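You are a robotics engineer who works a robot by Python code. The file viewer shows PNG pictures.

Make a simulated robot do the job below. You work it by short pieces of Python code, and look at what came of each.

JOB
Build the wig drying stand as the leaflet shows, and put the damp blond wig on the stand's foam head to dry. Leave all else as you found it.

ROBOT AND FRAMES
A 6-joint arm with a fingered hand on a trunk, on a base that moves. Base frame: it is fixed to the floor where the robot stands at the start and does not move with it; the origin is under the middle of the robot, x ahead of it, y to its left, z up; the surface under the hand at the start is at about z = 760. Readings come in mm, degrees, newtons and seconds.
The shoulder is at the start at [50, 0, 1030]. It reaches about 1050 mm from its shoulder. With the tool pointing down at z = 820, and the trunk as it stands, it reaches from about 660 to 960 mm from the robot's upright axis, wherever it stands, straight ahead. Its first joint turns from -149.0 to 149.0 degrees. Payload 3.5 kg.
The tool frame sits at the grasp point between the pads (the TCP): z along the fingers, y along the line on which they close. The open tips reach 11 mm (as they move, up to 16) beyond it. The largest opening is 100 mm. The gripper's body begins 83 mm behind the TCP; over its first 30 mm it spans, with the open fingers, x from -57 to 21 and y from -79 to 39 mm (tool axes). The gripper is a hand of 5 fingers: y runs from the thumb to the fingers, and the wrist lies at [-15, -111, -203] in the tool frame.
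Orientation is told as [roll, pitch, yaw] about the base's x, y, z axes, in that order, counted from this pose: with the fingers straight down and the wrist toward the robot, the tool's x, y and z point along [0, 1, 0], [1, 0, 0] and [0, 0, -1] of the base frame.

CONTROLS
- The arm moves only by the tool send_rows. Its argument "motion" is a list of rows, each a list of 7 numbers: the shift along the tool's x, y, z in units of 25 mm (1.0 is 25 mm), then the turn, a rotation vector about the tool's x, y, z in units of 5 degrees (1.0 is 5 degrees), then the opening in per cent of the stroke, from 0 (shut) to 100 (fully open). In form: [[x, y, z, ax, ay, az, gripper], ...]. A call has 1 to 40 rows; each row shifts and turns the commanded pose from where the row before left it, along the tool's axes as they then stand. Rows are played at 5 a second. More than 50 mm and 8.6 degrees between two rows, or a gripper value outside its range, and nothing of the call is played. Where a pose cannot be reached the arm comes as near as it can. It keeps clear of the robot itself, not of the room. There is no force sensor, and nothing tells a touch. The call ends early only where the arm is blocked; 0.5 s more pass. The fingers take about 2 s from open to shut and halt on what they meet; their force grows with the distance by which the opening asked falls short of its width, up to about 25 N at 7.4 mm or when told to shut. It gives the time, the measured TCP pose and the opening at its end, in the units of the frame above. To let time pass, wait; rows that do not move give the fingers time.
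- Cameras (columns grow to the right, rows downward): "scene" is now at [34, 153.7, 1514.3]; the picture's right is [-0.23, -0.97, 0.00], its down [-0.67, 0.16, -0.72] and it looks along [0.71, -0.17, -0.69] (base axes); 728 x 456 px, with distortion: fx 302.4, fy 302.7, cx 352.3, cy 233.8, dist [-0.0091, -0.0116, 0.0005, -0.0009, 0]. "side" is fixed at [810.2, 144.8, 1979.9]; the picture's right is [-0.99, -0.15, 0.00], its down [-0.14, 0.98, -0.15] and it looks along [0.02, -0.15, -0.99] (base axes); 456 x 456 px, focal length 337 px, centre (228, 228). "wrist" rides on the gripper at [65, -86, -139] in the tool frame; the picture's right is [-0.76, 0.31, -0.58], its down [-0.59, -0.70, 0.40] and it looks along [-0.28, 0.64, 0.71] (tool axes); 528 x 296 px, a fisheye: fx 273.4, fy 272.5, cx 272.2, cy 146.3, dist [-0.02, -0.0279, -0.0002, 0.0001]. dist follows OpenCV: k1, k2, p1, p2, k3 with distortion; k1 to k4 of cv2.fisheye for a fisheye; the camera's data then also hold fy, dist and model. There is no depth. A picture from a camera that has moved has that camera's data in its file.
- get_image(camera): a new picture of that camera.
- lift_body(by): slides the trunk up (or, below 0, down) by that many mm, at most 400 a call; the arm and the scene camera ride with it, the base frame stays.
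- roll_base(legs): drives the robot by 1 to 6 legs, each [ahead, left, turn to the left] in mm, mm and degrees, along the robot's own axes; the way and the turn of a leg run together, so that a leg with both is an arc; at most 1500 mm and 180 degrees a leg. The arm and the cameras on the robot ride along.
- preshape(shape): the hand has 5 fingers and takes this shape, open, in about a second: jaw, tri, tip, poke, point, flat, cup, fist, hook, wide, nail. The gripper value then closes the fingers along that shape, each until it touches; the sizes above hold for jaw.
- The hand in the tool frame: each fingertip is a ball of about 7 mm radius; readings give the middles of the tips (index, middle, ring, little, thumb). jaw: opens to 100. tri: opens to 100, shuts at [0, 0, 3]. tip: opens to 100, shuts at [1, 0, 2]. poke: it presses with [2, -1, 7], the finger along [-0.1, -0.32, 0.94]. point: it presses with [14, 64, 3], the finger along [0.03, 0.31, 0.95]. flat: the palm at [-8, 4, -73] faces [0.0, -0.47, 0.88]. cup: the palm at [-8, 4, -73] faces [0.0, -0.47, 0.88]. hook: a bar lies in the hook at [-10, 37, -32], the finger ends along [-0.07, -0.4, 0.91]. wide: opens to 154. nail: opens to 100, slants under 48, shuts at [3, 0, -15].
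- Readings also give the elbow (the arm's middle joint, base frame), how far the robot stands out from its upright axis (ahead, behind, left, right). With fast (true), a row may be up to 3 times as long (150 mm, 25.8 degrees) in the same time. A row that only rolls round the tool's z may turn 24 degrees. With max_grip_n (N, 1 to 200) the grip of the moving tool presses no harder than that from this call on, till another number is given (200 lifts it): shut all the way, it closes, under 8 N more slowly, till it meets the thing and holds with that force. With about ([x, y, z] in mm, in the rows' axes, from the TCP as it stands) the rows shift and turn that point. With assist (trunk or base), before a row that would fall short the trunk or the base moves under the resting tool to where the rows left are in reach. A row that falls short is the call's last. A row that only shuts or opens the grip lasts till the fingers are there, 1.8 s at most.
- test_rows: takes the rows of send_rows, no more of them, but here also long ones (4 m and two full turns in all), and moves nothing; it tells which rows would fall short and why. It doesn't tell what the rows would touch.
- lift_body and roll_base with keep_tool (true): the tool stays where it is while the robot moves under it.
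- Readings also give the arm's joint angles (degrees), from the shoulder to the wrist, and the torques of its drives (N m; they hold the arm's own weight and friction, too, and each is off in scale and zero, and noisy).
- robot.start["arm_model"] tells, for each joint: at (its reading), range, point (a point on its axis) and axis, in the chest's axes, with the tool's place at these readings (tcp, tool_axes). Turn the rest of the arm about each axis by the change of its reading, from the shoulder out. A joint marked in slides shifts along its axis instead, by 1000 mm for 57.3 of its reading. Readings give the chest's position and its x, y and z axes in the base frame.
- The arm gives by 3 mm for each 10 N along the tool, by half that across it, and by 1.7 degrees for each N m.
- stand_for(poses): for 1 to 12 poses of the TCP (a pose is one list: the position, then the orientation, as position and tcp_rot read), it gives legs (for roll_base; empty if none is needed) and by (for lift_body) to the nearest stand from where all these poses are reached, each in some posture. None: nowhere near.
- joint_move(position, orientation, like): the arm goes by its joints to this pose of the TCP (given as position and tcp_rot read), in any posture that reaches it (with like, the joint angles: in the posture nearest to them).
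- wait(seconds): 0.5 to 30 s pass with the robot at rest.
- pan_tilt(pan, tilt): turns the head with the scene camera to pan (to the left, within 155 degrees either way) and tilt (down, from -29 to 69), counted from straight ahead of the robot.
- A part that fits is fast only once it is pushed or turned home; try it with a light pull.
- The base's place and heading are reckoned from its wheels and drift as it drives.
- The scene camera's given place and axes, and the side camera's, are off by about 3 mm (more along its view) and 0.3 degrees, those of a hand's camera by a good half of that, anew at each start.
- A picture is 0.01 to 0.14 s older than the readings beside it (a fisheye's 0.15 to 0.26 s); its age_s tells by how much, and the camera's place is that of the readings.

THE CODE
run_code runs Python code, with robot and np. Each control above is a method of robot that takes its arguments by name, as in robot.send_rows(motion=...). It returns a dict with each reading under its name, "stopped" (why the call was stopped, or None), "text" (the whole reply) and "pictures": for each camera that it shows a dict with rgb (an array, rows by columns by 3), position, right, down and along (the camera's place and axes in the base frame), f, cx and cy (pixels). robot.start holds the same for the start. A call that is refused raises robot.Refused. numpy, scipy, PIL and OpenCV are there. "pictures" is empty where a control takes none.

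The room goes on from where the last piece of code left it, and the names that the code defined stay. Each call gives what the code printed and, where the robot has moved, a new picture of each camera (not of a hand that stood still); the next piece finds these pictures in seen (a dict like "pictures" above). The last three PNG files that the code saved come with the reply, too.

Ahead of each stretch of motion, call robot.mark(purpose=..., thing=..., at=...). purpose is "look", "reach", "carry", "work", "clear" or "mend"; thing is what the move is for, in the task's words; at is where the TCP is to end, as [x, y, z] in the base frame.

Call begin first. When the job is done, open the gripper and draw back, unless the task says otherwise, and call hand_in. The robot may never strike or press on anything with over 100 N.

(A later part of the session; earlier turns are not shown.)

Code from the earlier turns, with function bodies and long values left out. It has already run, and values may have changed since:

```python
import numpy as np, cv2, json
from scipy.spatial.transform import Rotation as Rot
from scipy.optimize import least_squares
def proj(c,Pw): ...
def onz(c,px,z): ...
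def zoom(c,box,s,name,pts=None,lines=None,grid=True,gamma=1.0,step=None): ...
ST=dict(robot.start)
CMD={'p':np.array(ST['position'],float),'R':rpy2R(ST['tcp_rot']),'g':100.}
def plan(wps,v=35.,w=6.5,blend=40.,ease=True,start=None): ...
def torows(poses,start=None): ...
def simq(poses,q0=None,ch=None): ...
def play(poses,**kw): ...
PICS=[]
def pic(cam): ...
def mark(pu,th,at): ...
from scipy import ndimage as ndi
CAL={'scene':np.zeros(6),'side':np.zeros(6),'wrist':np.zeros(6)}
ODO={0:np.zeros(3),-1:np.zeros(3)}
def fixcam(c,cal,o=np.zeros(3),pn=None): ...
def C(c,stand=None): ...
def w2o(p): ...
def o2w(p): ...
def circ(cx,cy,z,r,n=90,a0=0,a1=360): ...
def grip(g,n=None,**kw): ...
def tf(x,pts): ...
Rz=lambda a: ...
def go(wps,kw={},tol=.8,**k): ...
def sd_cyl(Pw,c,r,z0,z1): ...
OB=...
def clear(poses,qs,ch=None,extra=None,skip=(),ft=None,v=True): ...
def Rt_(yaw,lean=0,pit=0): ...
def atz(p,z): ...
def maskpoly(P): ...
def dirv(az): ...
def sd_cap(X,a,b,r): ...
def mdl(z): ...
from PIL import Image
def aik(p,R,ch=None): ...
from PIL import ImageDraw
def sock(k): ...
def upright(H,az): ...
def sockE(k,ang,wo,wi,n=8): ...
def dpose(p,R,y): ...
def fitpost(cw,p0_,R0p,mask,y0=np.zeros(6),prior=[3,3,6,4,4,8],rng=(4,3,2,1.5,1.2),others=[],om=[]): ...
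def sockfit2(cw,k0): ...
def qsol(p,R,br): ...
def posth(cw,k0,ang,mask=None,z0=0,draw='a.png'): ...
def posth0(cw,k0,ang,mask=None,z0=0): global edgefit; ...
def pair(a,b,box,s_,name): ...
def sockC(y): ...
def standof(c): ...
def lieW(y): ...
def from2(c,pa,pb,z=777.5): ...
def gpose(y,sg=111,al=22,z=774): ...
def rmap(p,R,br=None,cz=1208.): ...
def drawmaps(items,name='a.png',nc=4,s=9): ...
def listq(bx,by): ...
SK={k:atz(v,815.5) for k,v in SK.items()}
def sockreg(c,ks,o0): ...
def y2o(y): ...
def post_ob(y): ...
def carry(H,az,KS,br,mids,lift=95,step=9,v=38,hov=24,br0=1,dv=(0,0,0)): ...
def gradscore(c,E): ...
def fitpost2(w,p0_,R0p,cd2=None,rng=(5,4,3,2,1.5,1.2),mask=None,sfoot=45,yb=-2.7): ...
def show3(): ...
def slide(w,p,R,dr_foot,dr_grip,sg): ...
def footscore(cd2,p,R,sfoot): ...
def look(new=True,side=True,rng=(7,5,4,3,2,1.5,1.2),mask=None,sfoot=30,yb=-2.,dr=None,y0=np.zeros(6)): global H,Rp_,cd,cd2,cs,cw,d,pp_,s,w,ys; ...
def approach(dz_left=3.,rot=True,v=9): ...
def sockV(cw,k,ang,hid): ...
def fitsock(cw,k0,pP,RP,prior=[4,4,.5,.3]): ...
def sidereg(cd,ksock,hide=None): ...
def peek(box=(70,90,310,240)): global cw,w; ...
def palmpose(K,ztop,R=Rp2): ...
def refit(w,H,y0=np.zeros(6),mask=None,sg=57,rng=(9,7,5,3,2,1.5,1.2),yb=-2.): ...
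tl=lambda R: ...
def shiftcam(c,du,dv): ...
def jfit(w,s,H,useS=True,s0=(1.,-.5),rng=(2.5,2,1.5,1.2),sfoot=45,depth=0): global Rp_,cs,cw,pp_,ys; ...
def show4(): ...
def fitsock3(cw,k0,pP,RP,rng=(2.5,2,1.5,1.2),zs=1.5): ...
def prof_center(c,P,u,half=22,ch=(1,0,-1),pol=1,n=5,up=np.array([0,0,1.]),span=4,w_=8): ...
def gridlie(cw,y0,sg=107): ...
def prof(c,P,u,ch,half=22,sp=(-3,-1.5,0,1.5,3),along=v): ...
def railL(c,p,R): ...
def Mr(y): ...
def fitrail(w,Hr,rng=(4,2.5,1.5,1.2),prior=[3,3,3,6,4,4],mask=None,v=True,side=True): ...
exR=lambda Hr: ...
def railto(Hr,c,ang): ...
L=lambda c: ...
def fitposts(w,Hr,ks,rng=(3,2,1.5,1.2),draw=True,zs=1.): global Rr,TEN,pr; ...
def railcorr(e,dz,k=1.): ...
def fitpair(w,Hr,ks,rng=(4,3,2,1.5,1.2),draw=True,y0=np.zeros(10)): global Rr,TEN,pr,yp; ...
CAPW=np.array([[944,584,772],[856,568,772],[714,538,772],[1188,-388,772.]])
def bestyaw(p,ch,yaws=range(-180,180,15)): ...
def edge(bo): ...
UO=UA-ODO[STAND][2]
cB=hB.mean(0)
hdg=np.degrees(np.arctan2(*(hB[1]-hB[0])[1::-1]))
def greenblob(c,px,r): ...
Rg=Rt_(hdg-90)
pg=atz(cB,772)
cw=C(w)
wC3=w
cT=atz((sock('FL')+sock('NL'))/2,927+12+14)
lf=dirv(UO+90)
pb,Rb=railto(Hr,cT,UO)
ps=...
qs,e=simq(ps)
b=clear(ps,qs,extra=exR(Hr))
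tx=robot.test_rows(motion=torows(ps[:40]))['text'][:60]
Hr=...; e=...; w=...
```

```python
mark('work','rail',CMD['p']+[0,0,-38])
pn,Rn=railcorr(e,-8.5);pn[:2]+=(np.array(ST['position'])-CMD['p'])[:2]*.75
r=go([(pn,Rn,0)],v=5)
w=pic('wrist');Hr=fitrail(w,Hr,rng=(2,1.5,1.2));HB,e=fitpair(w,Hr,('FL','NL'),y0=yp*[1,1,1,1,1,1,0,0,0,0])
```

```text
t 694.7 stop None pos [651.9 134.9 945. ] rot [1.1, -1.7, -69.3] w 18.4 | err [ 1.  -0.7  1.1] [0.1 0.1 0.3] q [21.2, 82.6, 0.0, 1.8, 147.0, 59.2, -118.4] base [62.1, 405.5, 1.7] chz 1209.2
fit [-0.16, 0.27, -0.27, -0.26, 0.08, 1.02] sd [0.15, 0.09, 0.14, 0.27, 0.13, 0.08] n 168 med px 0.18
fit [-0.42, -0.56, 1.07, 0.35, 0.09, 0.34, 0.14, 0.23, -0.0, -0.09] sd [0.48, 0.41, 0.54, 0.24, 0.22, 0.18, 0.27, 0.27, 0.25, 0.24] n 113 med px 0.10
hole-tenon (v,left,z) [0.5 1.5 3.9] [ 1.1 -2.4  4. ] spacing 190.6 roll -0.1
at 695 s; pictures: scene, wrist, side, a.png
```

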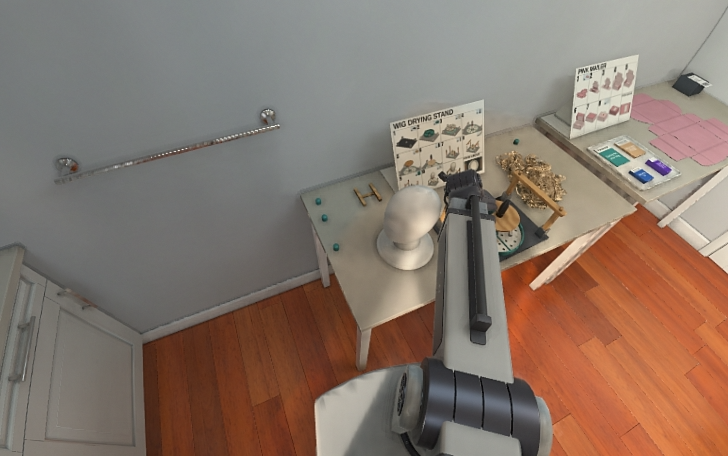

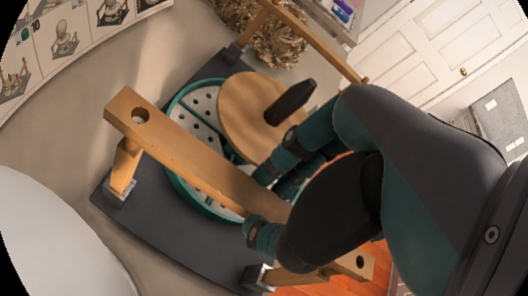

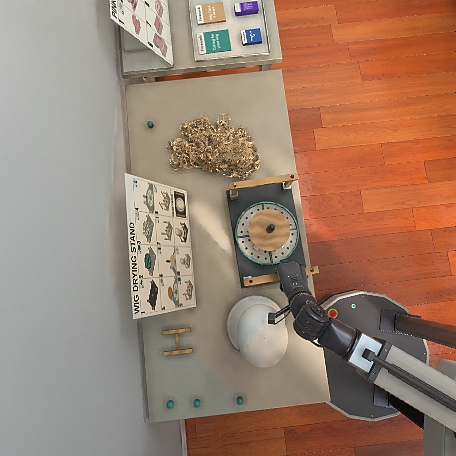

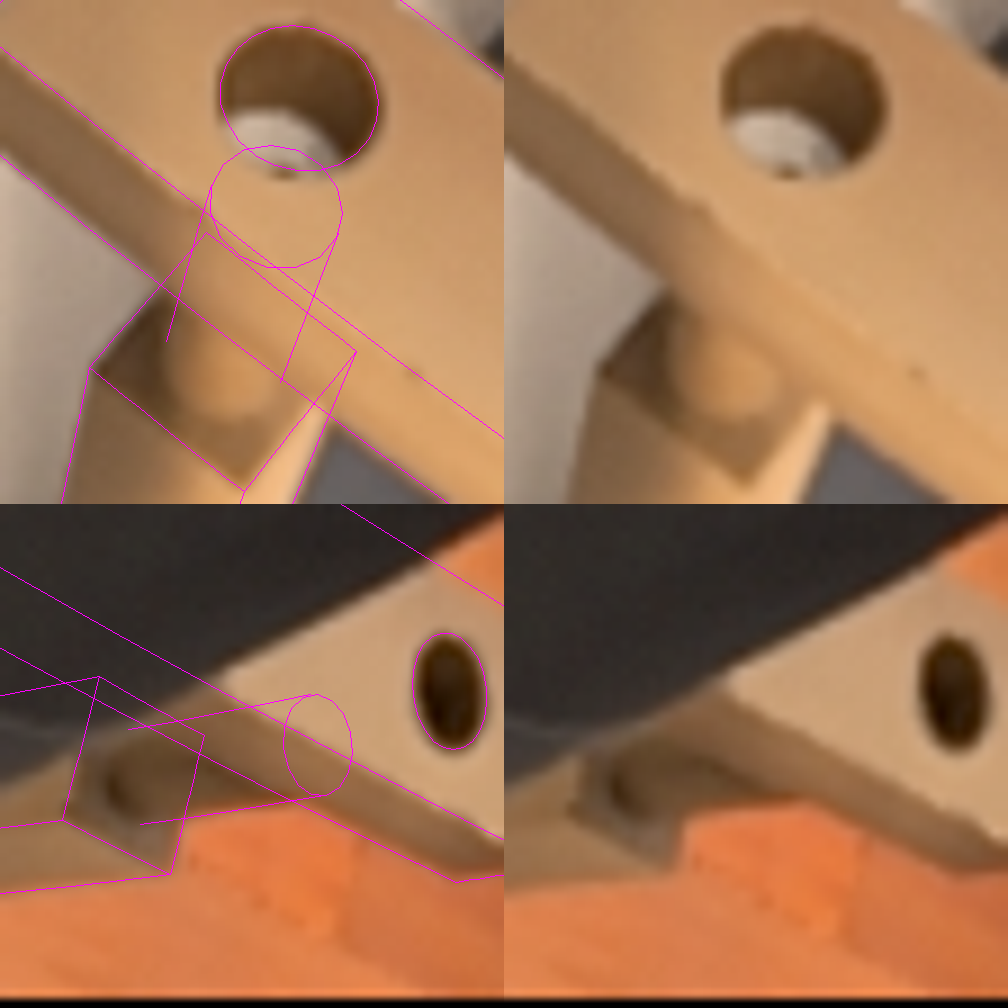

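```python
pn,Rn=railcorr(e,-1.5)
r=play([(pn,Rn,0)])
w=pic('wrist');print(ST['fingertips']);Hr=fitrail(w,Hr,rng=(2,1.5,1.2));HB,e=fitpair(w,Hr,('FL','NL'),y0=yp*[1,1,1,1,1,1,0,0,0,0])
```

```text
t 695.2 stop None pos [649.2 136.4 942.4] rot [1.2, -1.6, -70.9] w 18.4 | err [-0.8  0.7  0. ] [ 0.2  0.  -0.1] q [20.9, 82.5, 0.0, 1.8, 146.3, 60.1, -116.5] base [62.1, 405.5, 1.7] chz 1209.2
[[8.2, 13.7, 2.9], [-8.3, 13.9, 3.9], [-23.3, -20.3, -55.0], [-32.3, -17.5, -62.8], [-0.4, -17.4, 3.1]]
fit [-0.03, 0.02, -0.01, -0.27, -0.01, 0.03] sd [0.15, 0.09, 0.15, 0.28, 0.14, 0.08] n 169 med px 0.21
fit [-0.54, 0.33, 3.11, 0.4, 0.14, -0.31, 0.16, 0.33, -0.12, -0.16] sd [0.57, 0.41, 0.61, 0.24, 0.23, 0.23, 0.3, 0.35, 0.27, 0.26] n 96 med px 0.11
hole-tenon (v,left,z) [-1.   1.   2.1] [-0.1 -0.2  1.8] spacing 190.9 roll -0.3
at 695 s; pictures: scene, wrist, side, a.png
```

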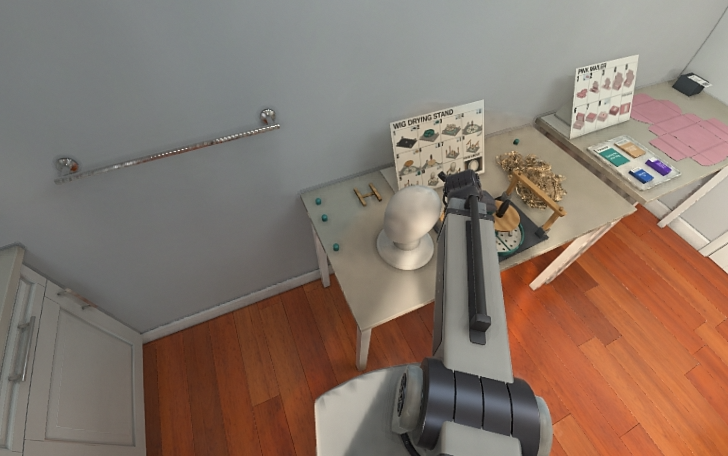

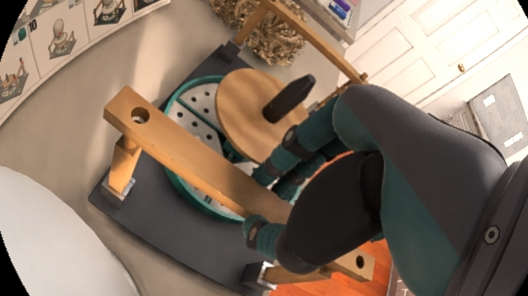

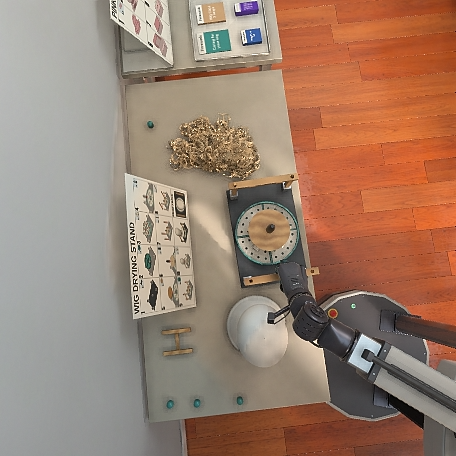

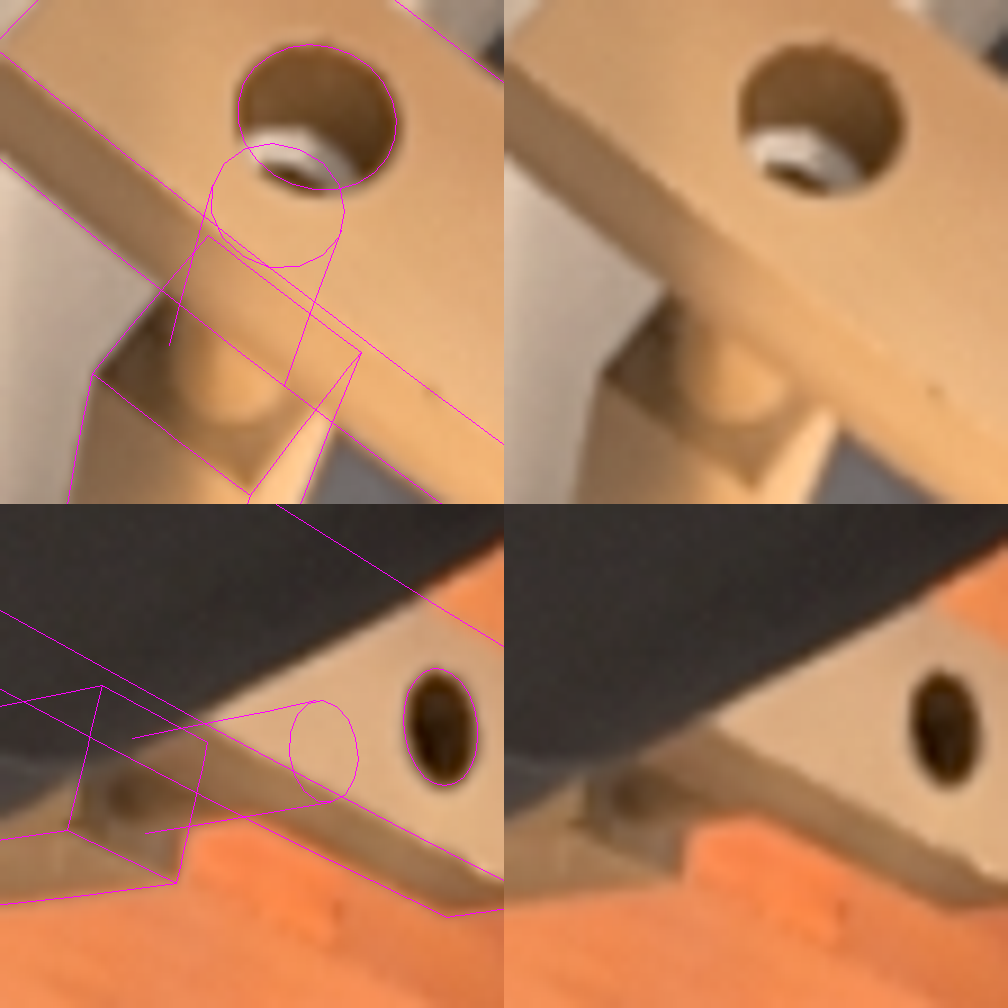

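```python
pn,Rn=railcorr(e,0,k=.6)
r=play([(pn+[0,0,z],Rn,0) for z in (-1,-3,-5.5,-8,-11,-14)])
w=pic('wrist');print(ST['fingertips']);Hr=fitrail(w,Hr,rng=(3,2,1.5,1.2));HB,e=fitpair(w,Hr,('FL','NL'),y0=yp*[1,1,1,1,1,1,0,0,0,0])
```

```text
t 696.9 stop None pos [650.2 136.4 928. ] rot [1.2, -1.6, -70.9] w 18.4 | err [-0.2  0.8 -0.4] [ 0.2 -0.   0.1] q [21.0, 80.9, 0.0, 2.0, 145.8, 58.7, -115.6] base [62.1, 405.5, 1.7] chz 1209.2
[[8.9, 13.6, 3.2], [-8.3, 13.9, 3.9], [-23.3, -20.3, -55.0], [-32.3, -17.5, -62.8], [-0.1, -17.7, 2.4]]
fit [0.24, 0.14, 0.11, 0.56, 0.01, 0.08] sd [0.15, 0.09, 0.14, 0.29, 0.13, 0.08] n 168 med px 0.20
fit [-0.75, -0.93, 2.36, 0.34, 0.05, 0.39, 0.09, 0.21, -0.2, -0.16] sd [0.5, 0.4, 0.66, 0.24, 0.24, 0.21, 0.27, 0.29, 0.31, 0.28] n 79 med px 0.08
hole-tenon (v,left,z) [ -0.1   0.5 -12.6] [  0.4   0.9 -12.4] spacing 190.6 roll 0.2
at 697 s; pictures: scene, wrist, side, a.png
```

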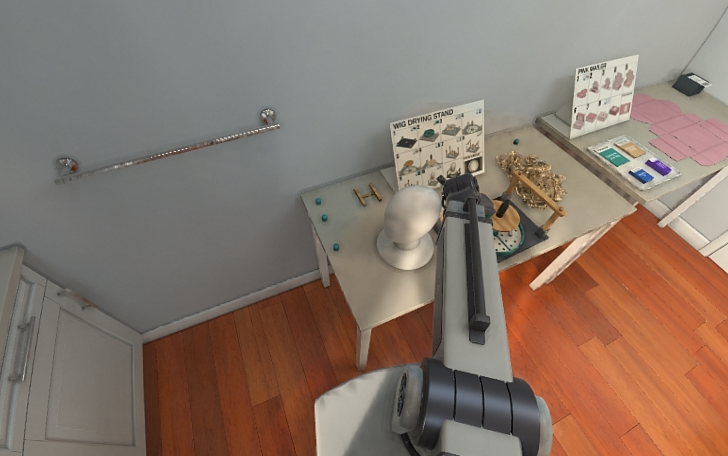

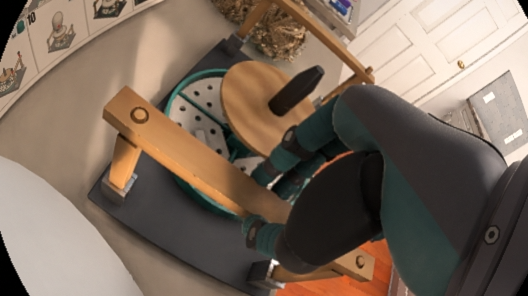

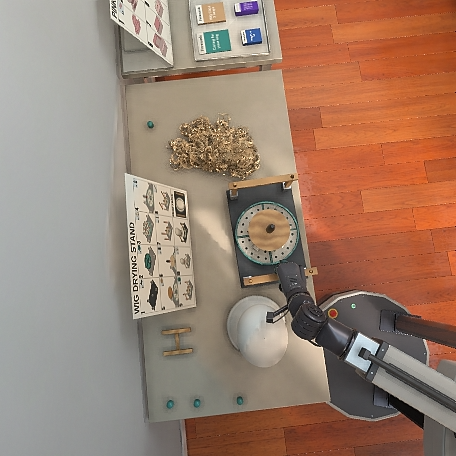

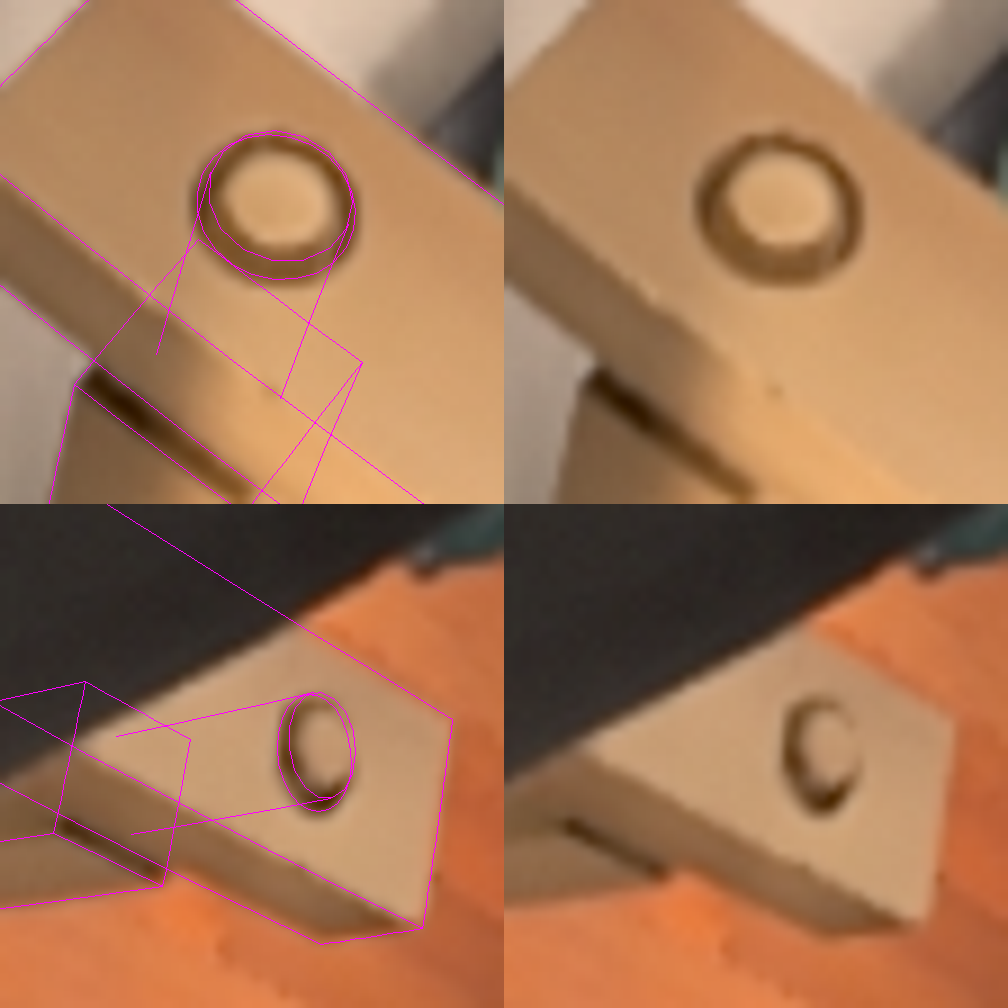

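```python
p0=CMD['p'].copy();Rn=CMD['R'].copy()
r=play([(p0+[0,0,z],Rn,0) for z in (-3,-7,-11,-13.5)])
mark('clear','rail',CMD['p']+[0,0,70])
r=grip(40)
w=pic('wrist');wL=w;cw=C(w)
a_,b_=atz(SK['FL'],909),atz(SK['NL'],909);dd=(a_-b_)/190
OB['railL']=(lambda a,b:(lambda X:sd_cap(X,a,b,11)))(a_+dd*14,b_-dd*14)
zoom(cw,(90,70,400,296),3.4,'a.png',grid=False)
c3=C(wC3);zoom(c3,(140,210,215,285),12,'b.png',gamma=.6)
zoom(c3,(0,50,40,130),12,'c.png',gamma=.6)
print([(i,p_.get('cam'),round(p_['st']['time_s']) if 'st' in p_ and 'time_s' in p_['st'] else None) for i,p_ in list(enumerate(PICS))[-60:]] if isinstance(PICS[-1],dict) else PICS[-1])
```

```text
t 698.0 stop None pos [650.6 135.4 916.8] rot [1.3, -1.6, -70.9] w 18.4 | err [ 0.2 -0.2  1.9] [ 0.2 -0.1  0.1] q [21.0, 79.6, 0.0, 2.2, 145.4, 57.6, -114.8] base [62.1, 405.5, 1.7] chz 1209.3
t 699.7 stop None pos [651.3 135.7 913.9] rot [1.1, -1.7, -70.9] w 40.1 | err [ 0.9  0.1 -1. ] [0.1 0.1 0.1] q [21.0, 79.5, 0.0, 2.2, 145.3, 57.5, -114.7] base [62.1, 405.5, 1.7] chz 1209.2
tips [[8.7, 27.4, 4.2], [-9.0, 27.0, 4.6], [-24.3, -16.4, -42.9], [-33.5, -16.1, -51.7], [0.0, -27.7, 2.3]]
[(206, 'wrist', 600), (207, 'wrist', 600), (208, 'wrist', 601), (209, 'wrist', 601), (210, 'wrist', 604), (211, 'scene', 604), (212, 'wrist', 607), (213, 'wrist', 609), (214, 'wrist', 615), (215, 'wrist', 618), (216, 'wrist', 620), (217, 'wrist', 624), (218, 'scene', 624), (219, 'side', 624), (220, 'wrist', 626), (221, 'scene', 626), (222, 'side', 626), (223, 'wrist', 626), (224, 'scene', 626), (225, 'side', 626), (226, 'wrist', 627), (227, 'scene', 627), (228, 'wrist', 630), (229, 'wrist', 635), (230, 'wrist', 638), (231, 'wrist', 638), (232, 'wrist', 639), (233, 'wrist', 645), (234, 'scene', 645), (235, 'side', 645), (236, 'wrist', 646), (237,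 'scene', 646), (238, 'side', 646), (239, 'wrist', 648), (240, 'wrist', 649), (241, 'wrist', 651), (242, 'scene', 651), (243, 'side', 651), (244, 'wrist', 658), (245, 'scene', 658), (246, 'side', 658), (247, 'wrist', 663), (248, 'wrist', 668), (249, 'scene', 668), (250, 'side', 668), (251, 'wrist', 669), (252, 'wrist', 670), (253, 'wrist', 672), (254, 'wrist', 673), (255, 'scene', 682), (256, 'side', 682), (257, 'wrist', 682), (258, 'wrist', 686), (259, 'scene', 686), (260, 'wrist', 689), (261, 'wrist', 694), (262, 'wrist', 695), (263, 'wrist', 695), (264, 'wrist', 697), (265, 'wrist', 700)]
at 700 s; pictures: scene, wrist, side, a.png, b.png, c.png
```

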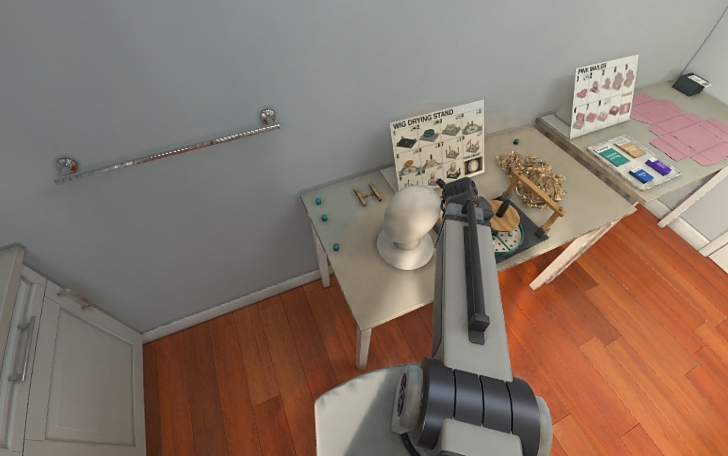

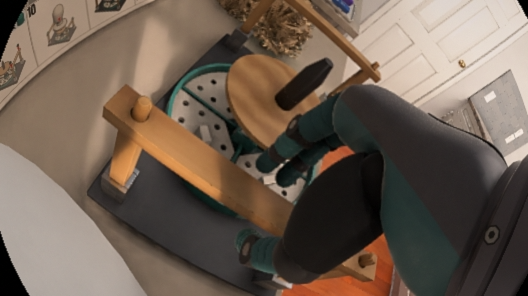

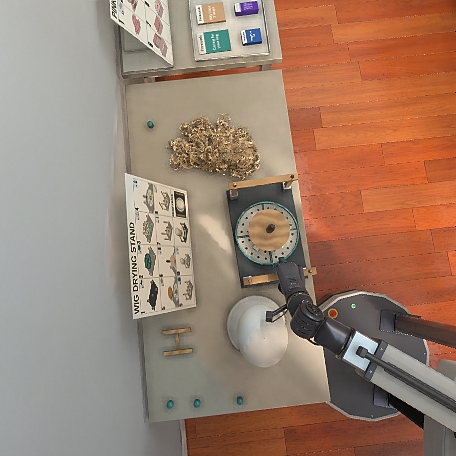

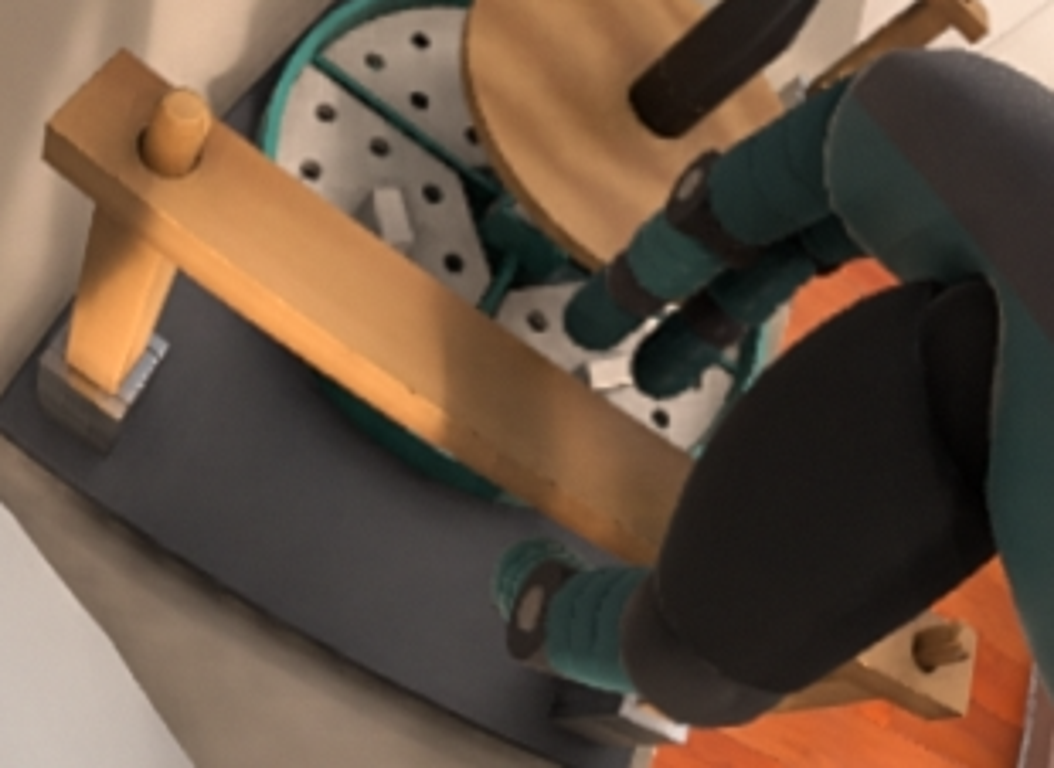

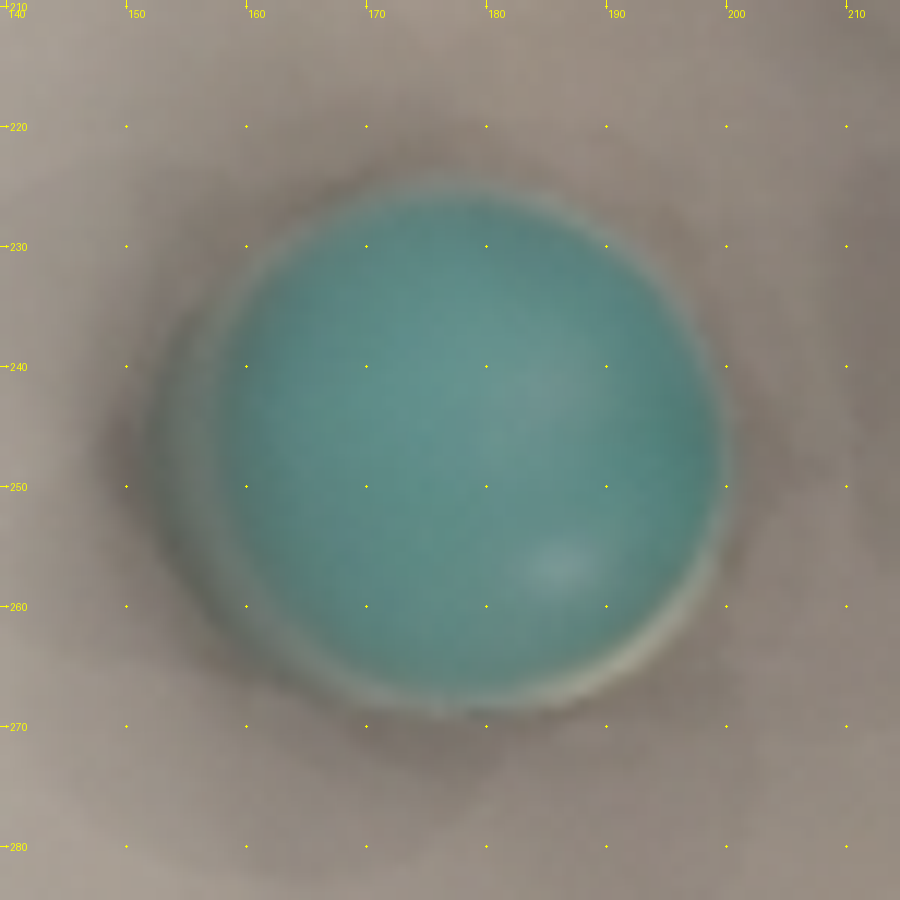

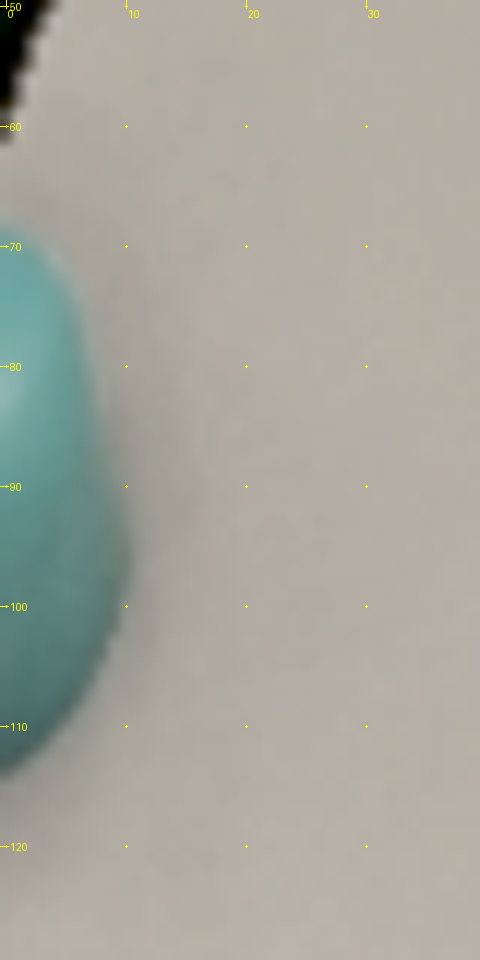

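```python
c=fixcam(PICS[233],CAL['wrist'],ODO[4]);P=np.array([709.3,540,761.4])
q=proj(c,[P+[0,0,14]])[0];print(q,np.linalg.norm(c['position']-P),c['position'])
def capL(c,p,r=11,h=14,ht=26,R=np.eye(3)):
    x=np.r_[p,Rot.from_matrix(R).as_euler('xyz',degrees=True)]
    return [tf(x,circ(0,0,0,r,30)),tf(x,circ(0,0,h,r,30))]+[tf(x,circ(0,0,h+(ht-h)*np.sin(a),r*np.cos(a),30)) for a in (.5,1.,1.35)]
i1=zoom(c,(q[0]-14,q[1]-14,q[0]+14,q[1]+14),20,None,gamma=.8,grid=False);i2=zoom(c,(q[0]-14,q[1]-14,q[0]+14,q[1]+14),20,None,gamma=.8,grid=False,lines=capL(c,P))
im=Image.new('RGB',(1120,560));im.paste(i1,(0,0));im.paste(i2,(560,0));im.save('a.png')
# other near views of caps
out=[]
for i,p_ in enumerate(PICS):
    if p_.get('cam')!='wrist' or 'st' not in p_:continue
    st=p_.get('stand',None)
    if st is None:continue
    c=fixcam(p_,CAL['wrist'],ODO[st])
    for j,Pw in enumerate(([939,584.5,775],[850.6,568.3,775],[709.3,540,775],[1188,-388,775])):
        dv_=np.array(Pw)-c['position'];q=proj(c,[Pw])[0];D=np.linalg.norm(dv_)
        if dv_@c['along']>0 and 15<q[0]<510 and 12<q[1]<284 and D<420:out.append((i,j,round(D),round(np.degrees(np.arcsin(-dv_[2]/D))),q.round().tolist()))
print(out, list(PICS[-1].keys()))
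```

```text
[214.2  91.8] 664.7534580360203 [435.2 -42.  928.8]
[] ['position', 'right', 'down', 'along', 'f', 'cx', 'cy', 'fy', 'dist', 'model', 'age_s', 'rgb', 'st', 'cam']
at 700 s; pictures: a.png
```

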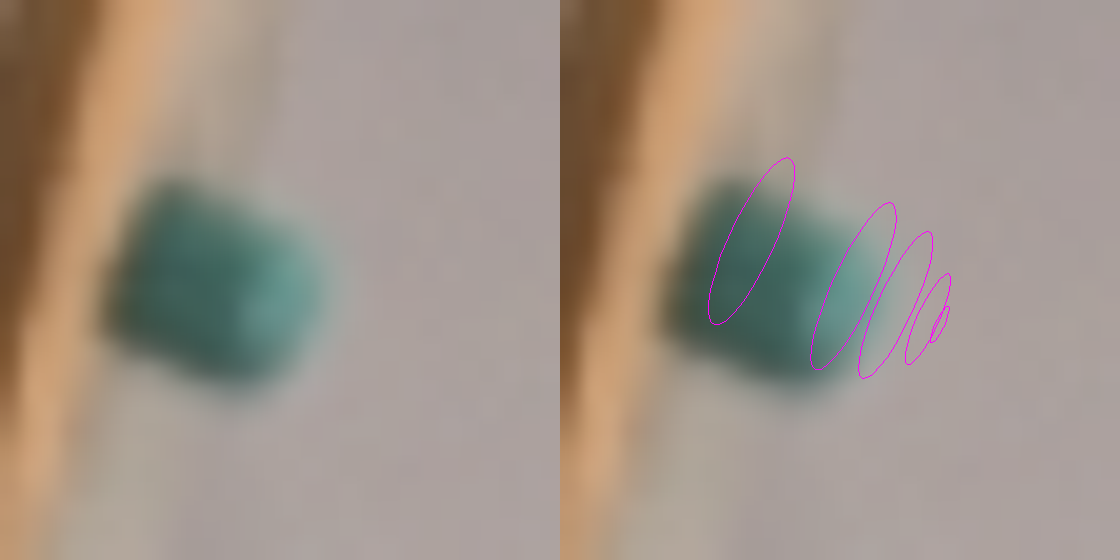

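```python
CAPW[:3,:2]=[[939,584.5],[850.6,568.3],[709.3,540]]
for i in range(4):OB['cap%d'%(i+1)]=(lambda c:(lambda X:sd_cyl(X,c,11,760,787)))(CAPW[i].copy())
def scan(nm,p,skip=(),g=36,yaws=range(-180,31,15),br=0):
    out=[]
    for y_ in yaws:
        R=Rt_(y_);q,m=aik(p,R)[br]
        b=clear([(p,R,g)],[q],skip=skip+('table',),v=False);k=min(b,key=lambda k:b[k][0])
        out.append('%d:m%d,%s%d,q7 %d'%(y_,m,k,b[k][0],q[6]))
    print(nm,' | '.join(out))
for i in range(3):scan('c%d'%(i+1),w2o(atz(CAPW[i],777)),('cap%d'%(i+1),))
for k in ('NL','FL','NR'):scan(k,atz(sock(k),934),('post'+k,'railL','railR'))
```

```text
c1 -180:m-91,wall-58,q7 15 | -165:m-91,wall-59,q7 1 | -150:m-87,wall-52,q7 -12 | -135:m-80,wall-39,q7 -26 | -120:m-70,wall-25,q7 -39 | -105:m-56,wall-18,q7 -51 | -90:m-41,wall-5,q7 -63 | -75:m-25,wall14,q7 -74 | -60:m-9,wall38,q7 -85 | -45:m4,cap248,q7 -98 | -30:m17,cap249,q7 -112 | -15:m12,cap240,q7 -130 | 0:m0,cap234,q7 -153 | 15:m-15,cap231,q7 178 | 30:m1,cap234,q7 151
c2 -180:m-41,wall32,q7 14 | -165:m-41,wall31,q7 1 | -150:m-38,cap134,q7 -12 | -135:m-31,cap140,q7 -25 | -120:m-20,cap149,q7 -37 | -105:m-7,cap158,q7 -49 | -90:m6,cap166,q7 -61 | -75:m20,cap172,q7 -72 | -60:m23,cap162,q7 -83 | -45:m23,cap153,q7 -95 | -30:m20,cap145,q7 -110 | -15:m14,cap139,q7 -128 | 0:m1,cap136,q7 -151 | 15:m-15,cap136,q7 178 | 30:m2,cap135,q7 149
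c3 -180:m-6,cap279,q7 14 | -165:m-14,cap276,q7 1 | -150:m-9,cap278,q7 -10 | -135:m-1,cap284,q7 -23 | -120:m5,cap294,q7 -35 | -105:m11,cap2105,q7 -46 | -90:m16,head107,q7 -57 | -75:m20,head106,q7 -68 | -60:m23,head108,q7 -78 | -45:m24,head104,q7 -90 | -30:m23,cap298,q7 -104 | -15:m18,cap292,q7 -122 | 0:m5,cap289,q7 -147 | 15:m-15,head78,q7 178 | 30:m5,head50,q7 145
NL -180:m-1,sockets106,q7 -30 | -165:m3,sockets106,q7 -43 | -150:m10,head104,q7 -55 | -135:m17,head97,q7 -67 | -120:m20,head94,q7 -78 | -105:m11,head96,q7 -90 | -90:m-3,head87,q7 -103 | -75:m-16,head87,q7 -119 | -60:m-24,head96,q7 -138 | -45:m-28,disc101,q7 -162 | -30:m-27,disc101,q7 170 | -15:m-20,disc103,q7 145 | 0:m-9,sockets106,q7 125 | 15:m4,sockets106,q7 109 | 30:m20,sockets106,q7 96
FL -180:m-4,head30,q7 -19 | -165:m-1,head28,q7 -33 | -150:m4,head30,q7 -46 | -135:m10,head36,q7 -59 | -120:m18,head41,q7 -71 | -105:m21,head36,q7 -82 | -90:m21,head25,q7 -95 | -75:m19,head19,q7 -108 | -60:m14,head17,q7 -124 | -45:m5,head21,q7 -143 | -30:m-7,head28,q7 -166 | -15:m-9,head39,q7 168 | 0:m3,head52,q7 145 | 15:m13,head63,q7 126 | 30:m18,head64,q7 111
NR -180:m-38,sockets106,q7 -45 | -165:m-24,sockets106,q7 -58 | -150:m-8,sockets106,q7 -70 | -135:m7,disc103,q7 -82 | -120:m21,disc101,q7 -94 | -105:m19,disc99,q7 -107 | -90:m14,disc100,q7 -122 | -75:m6,disc102,q7 -140 | -60:m-4,sockets106,q7 -161 | -45:m-12,sockets106,q7 174 | -30:m0,sockets106,q7 152 | -15:m10,sockets106,q7 132 | 0:m16,sockets106,q7 116 | 15:m19,sockets106,q7 102 | 30:m2,sockets106,q7 90
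at 700 s; pictures: none, as the robot has not moved
```

```python
c3=C(wC3);pc=onz(c3,(178.2,246.6),779);print(pc,o2w(pc[None]),22.2/273*np.linalg.norm(pc-c3['position']))
Rg=Rt_(-85);pg=atz(pc,777)
p0,R0_=CMD['p'].copy(),CMD['R'].copy()
ps=plan([(p0+[0,0,60],R0_,40),(atz(p0*.8+pg*.2,1080)+[8,0,0],R0_,40),(atz(p0*.3+pg*.7,1080),Rt_(-78),40),(atz(pg,960),Rg,38),(pg+[0,0,24],Rg,36),(pg,Rg,34)],v=46,w=6,blend=50)
qs,e=simq(ps);b=clear(ps,qs);tx=robot.test_rows(motion=torows(ps[:40]))['text'][:60];print(len(ps),tx)
if 'every row' in tx and b['head'][0]>25:
    mark('reach','cap',pg);r=play(ps)
    w=pic('wrist');cw=C(w);print(ST['fingertips'])
    zoom(cw,(215,150,315,260),8,'a.png',lines=capL(cw,atz(pc,761.4),h=17,ht=25),grid=False,gamma=.7)
```

```text
[691.1 569.4 779. ] [[709.5 540.2 779. ]] 11.059758781110093
clear {'table': (6, 18, 11), 'head': (39, 6, 11), 'cap3': (6, 18, 12), 'railL': (14, 0, 11)}
19 every row is in reach
fingertips at the last pose, as now be
t 704.4 stop None pos [691.8 571.7 776.8] rot [-0.1, 0.2, -84.7] w 34.1 | err [ 0.7  2.3 -0.2] [0.2 0.1 0.3] q [-24.4, 69.6, 0.0, 10.2, 146.0, 85.6, -61.5] base [62.1, 405.5, 1.7] chz 1207.9
[[8.8, 23.9, 4.3], [-9.5, 23.3, 3.8], [-23.0, -17.0, -40.4], [-33.0, -16.0, -48.7], [0.5, -25.6, 2.7]]
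at 704 s; pictures: scene, wrist, side, a.png
```

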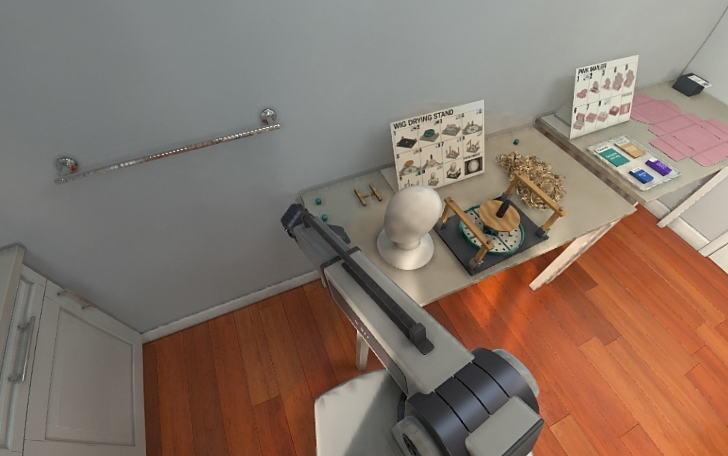

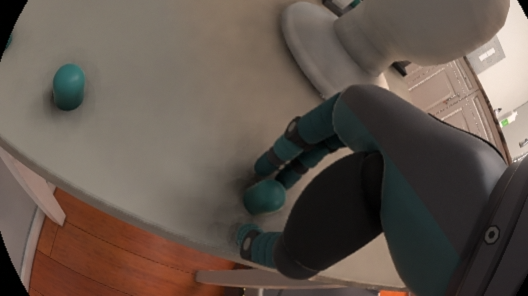

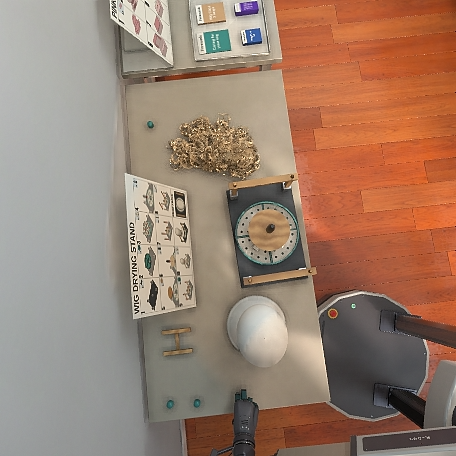

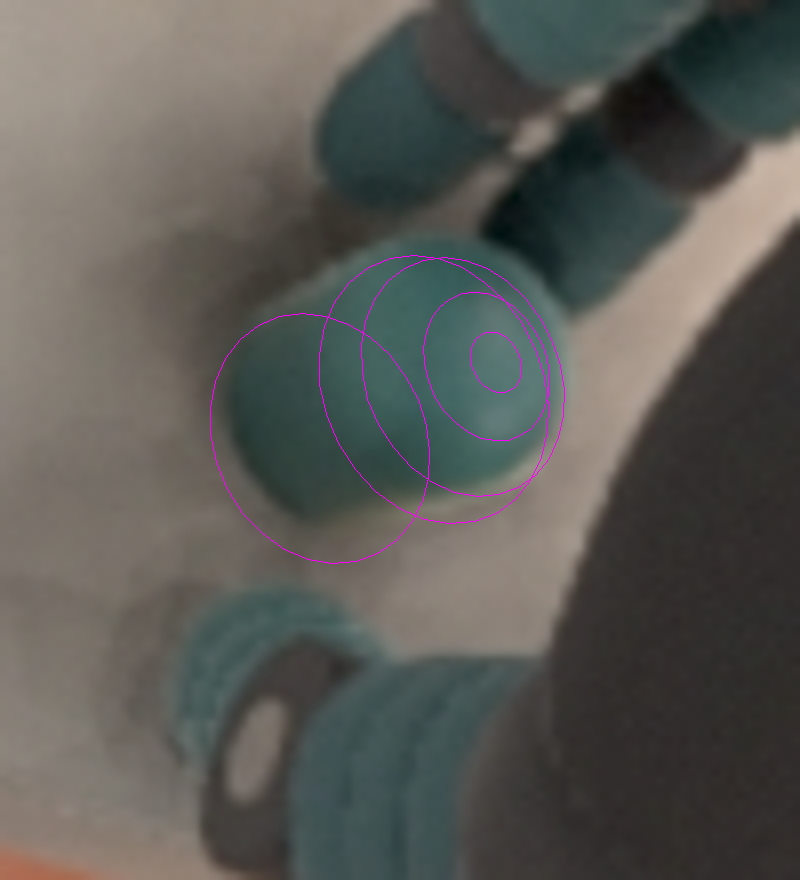

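```python
from scipy.spatial import ConvexHull
def capP(p,R=np.eye(3),r=11,h=16,ht=25.5,n=72,rb=None):
    rb=rb or r
    P=np.vstack([circ(0,0,0.3,rb,n)]+[circ(0,0,h+(ht-h)*np.sin(a),r*np.cos(a),n) for a in np.linspace(0,1.5,14)])
    return p+P@R.T
def capOut(c,P,n=60):
    q=proj(c,P);hl=q[ConvexHull(q).vertices];cen=hl.mean(0);return hl
def outdist(c,P,pts):
    q=proj(c,P);eq=ConvexHull(q).equations;return (pts@eq[:,:2].T+eq[:,2]).max(1)
def capedges(c,P,mask=None,rng=3,n=64,chan=None,minG=2):
    hl=capOut(c,P);hl=np.vstack([hl,hl[:1]]);s_=np.r_[0,np.cumsum(np.linalg.norm(np.diff(hl,axis=0),axis=1))];t=np.linspace(0,s_[-1],n,endpoint=False)
    q=np.c_[np.interp(t,s_,hl[:,0]),np.interp(t,s_,hl[:,1])];dd=np.roll(q,-1,0)-np.roll(q,1,0);nn=np.c_[dd[:,1],-dd[:,0]];nn/=np.linalg.norm(nn,axis=1)[:,None];nn*=np.sign(((q-q.mean(0))*nn).sum(1))[:,None]
    im=ndi.gaussian_filter(c['rgb'].astype(float),(.5,.5,0));g=im[...,0]*1.0-im[...,1]*.6 if chan is None else im@np.array(chan)
    ss=np.arange(-rng-.5,rng+.51,.25);out=[]
    for a,b in zip(q,nn):
        if mask is not None and mask[int(a[1]),int(a[0])]:continue
        XY=a+ss[:,None]*b;v_=ndi.map_coordinates(g,[XY[:,1],XY[:,0]],order=3,prefilter=False);G=v_[4:]-v_[:-4];k=G.argmax()
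        if 0<k<len(G)-1 and G[k]>minG:out.append(a+ss[2+k]*b)
    return np.array(out)
def fitcap(c,p0,mask=None,rngs=(5,3,2),free=(0,1),prior=(5,5,1,5,5,.01,.01,.01),R0c=np.eye(3),v=True,chan=None):
    y=np.zeros(8);mk=lambda y:capP(p0+y[:3],Rot.from_rotvec(np.radians([y[3],y[4],0])).as_matrix()@R0c,CR+y[5],CH+y[6],CT+y[7])
    for rg in rngs:
        pts=capedges(c,mk(y),mask,rg,chan=chan)
        r=least_squares(lambda y:np.r_[outdist(c,mk(y),pts)/.4,y/np.array(prior)],y,loss='cauchy',f_scale=1.5,diff_step=None,x_scale=1.);y=r.x
    if v:print('cap',y.round(2),len(pts),'med px %.2f'%(np.median(np.abs(r.fun[:len(pts)]))*.4))
    return y,mk(y),pts
CR,CH,CT=11.,16.,25.5
def showcap(c,P,pts,name,sz=32,extra=[]):
    hl=capOut(c,P);q=hl.mean(0).round();box=(q[0]-sz,q[1]-sz,q[0]+sz,q[1]+sz);sc=int(560/(2*sz))
    im=zoom(c,box,sc,None,grid=False,gamma=.7,lines=extra);dr_=ImageDraw.Draw(im);T=lambda p:((p[0]+.5-box[0])*sc,(p[1]+.5-box[1])*sc)
    dr_.line([T(p) for p in np.vstack([hl,hl[:1]])],fill=(255,0,255))
    for p in pts:X,Y=T(p);dr_.ellipse([X-1,Y-1,X+1,Y+1],fill=(255,255,0))
    i2=zoom(c,box,sc,None,grid=False,gamma=.7);o=Image.new('RGB',(im.width*2,im.height));o.paste(im,(0,0));o.paste(i2,(im.width,0));o.save(name)
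mF=maskpoly([(272,150),(300,150),(300,200),(283,193),(274,180)])
y_,P,pts=fitcap(cw,atz(pc,761.4)+[0,-2.5,0],mF,prior=(5,5,.5,.01,.01,1,3,3));showcap(cw,P,pts,'a.png')
pc3=atz(pc,761.4)+[0,-2.5,0]+y_[:3];print(pc3,pc3-np.array(ST['position']))
pc2=w2o(atz(CAPW[1],761.4));y2,P,pts=fitcap(cw,pc2,None,prior=(5,5,.5,.01,.01,1,3,3));showcap(cw,P,pts,'b.png');pc2=pc2+y2[:3];print(pc2)
```

```text
cap [ 0.8  1.1 -0.  -0.  -0.  -1.4  4.1 -0.4] 53 med px 0.24
[692.  568.  761.4] [  0.2  -3.7 -15.4]
cap [-0.3 -1.  -0.  -0.   0.  -0.5  0.5  0.2] 64 med px 0.03
[830.6 602.6 761.4]
at 704 s; pictures: a.png, b.png
```

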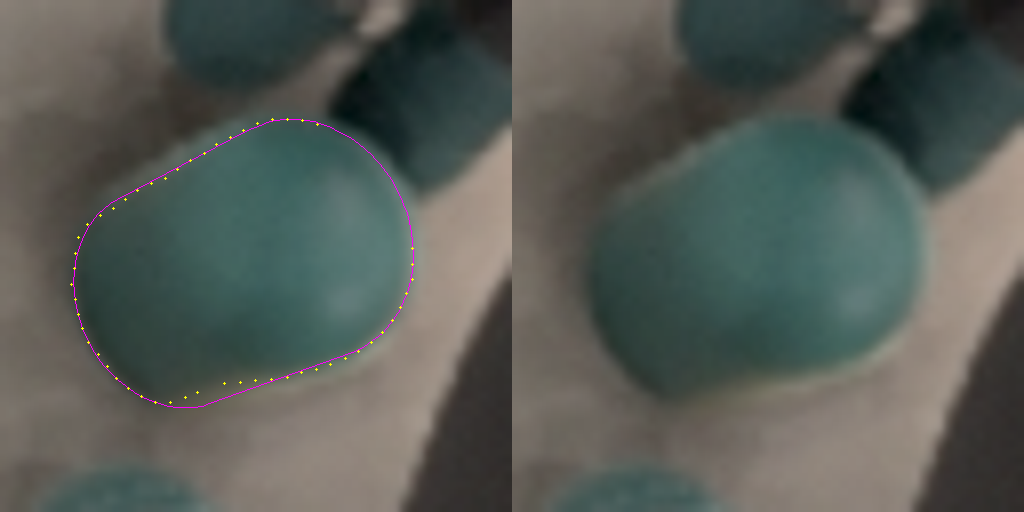

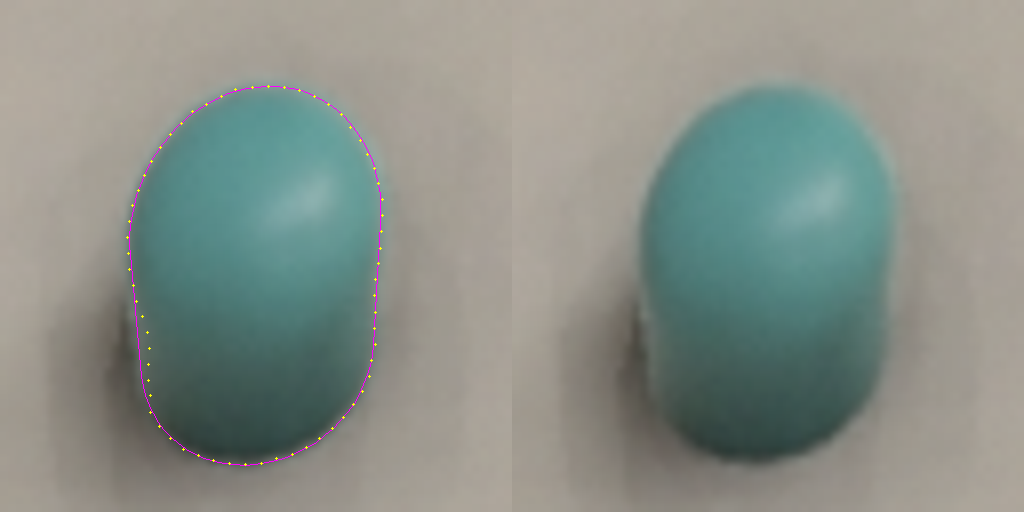

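```python
CR,CH,CT=10.6,16.5,25.7
pg=atz(pc3,777)-Rg[:,1]*.8
r=play([(pg,Rg,30)],max_grip_n=12)
r=grip(0,12)
w0=pic('wrist')
mark('carry','cap',atz(sock('NL'),933))
r=play([(pg+[0,0,z],Rg,0) for z in (5,14,30,52)])
w=pic('wrist');print(ST['fingertips']);cw=C(w)
zoom(cw,(215,150,315,260),8,'a.png',gamma=.7)
```

```text
t 705.3 stop None pos [692.3 569.6 776.9] rot [-0.1, 0.2, -84.7] w 28.1 | err [ 0.4  0.8 -0.1] [0.2 0.1 0.3] q [-24.3, 69.7, 0.0, 10.2, 145.9, 85.6, -61.7] base [62.1, 405.5, 1.7] chz 1207.9
t 706.4 stop None pos [692.2 569.7 776.9] rot [-0.1, 0.2, -84.7] w 16.7 | err [ 0.3  0.9 -0.1] [0.2 0.1 0.3] q [-24.3, 69.7, 0.0, 10.2, 145.9, 85.6, -61.7] base [62.1, 405.5, 1.7] chz 1207.9
tips [[8.8, 13.8, 4.6], [-8.7, 15.7, 3.7], [-22.8, -16.7, -43.4], [-33.0, -16.0, -50.3], [1.4, -15.0, 2.2]]
t 707.7 stop None pos [690.9 568.  830.5] rot [-0.1, 0.2, -84.8] w 16.8 | err [-1.  -0.8  1.5] [0.2 0.1 0.2] q [-24.1, 74.0, 0.0, 9.1, 146.0, 89.1, -64.2] base [62.1, 405.5, 1.7] chz 1207.9
[[9.7, 13.4, 2.8], [-7.5, 14.3, 2.9], [-23.8, -18.6, -54.8], [-31.9, -16.7, -62.9], [1.4, -15.0, 2.2]]
at 708 s; pictures: scene, wrist, side, a.png
```

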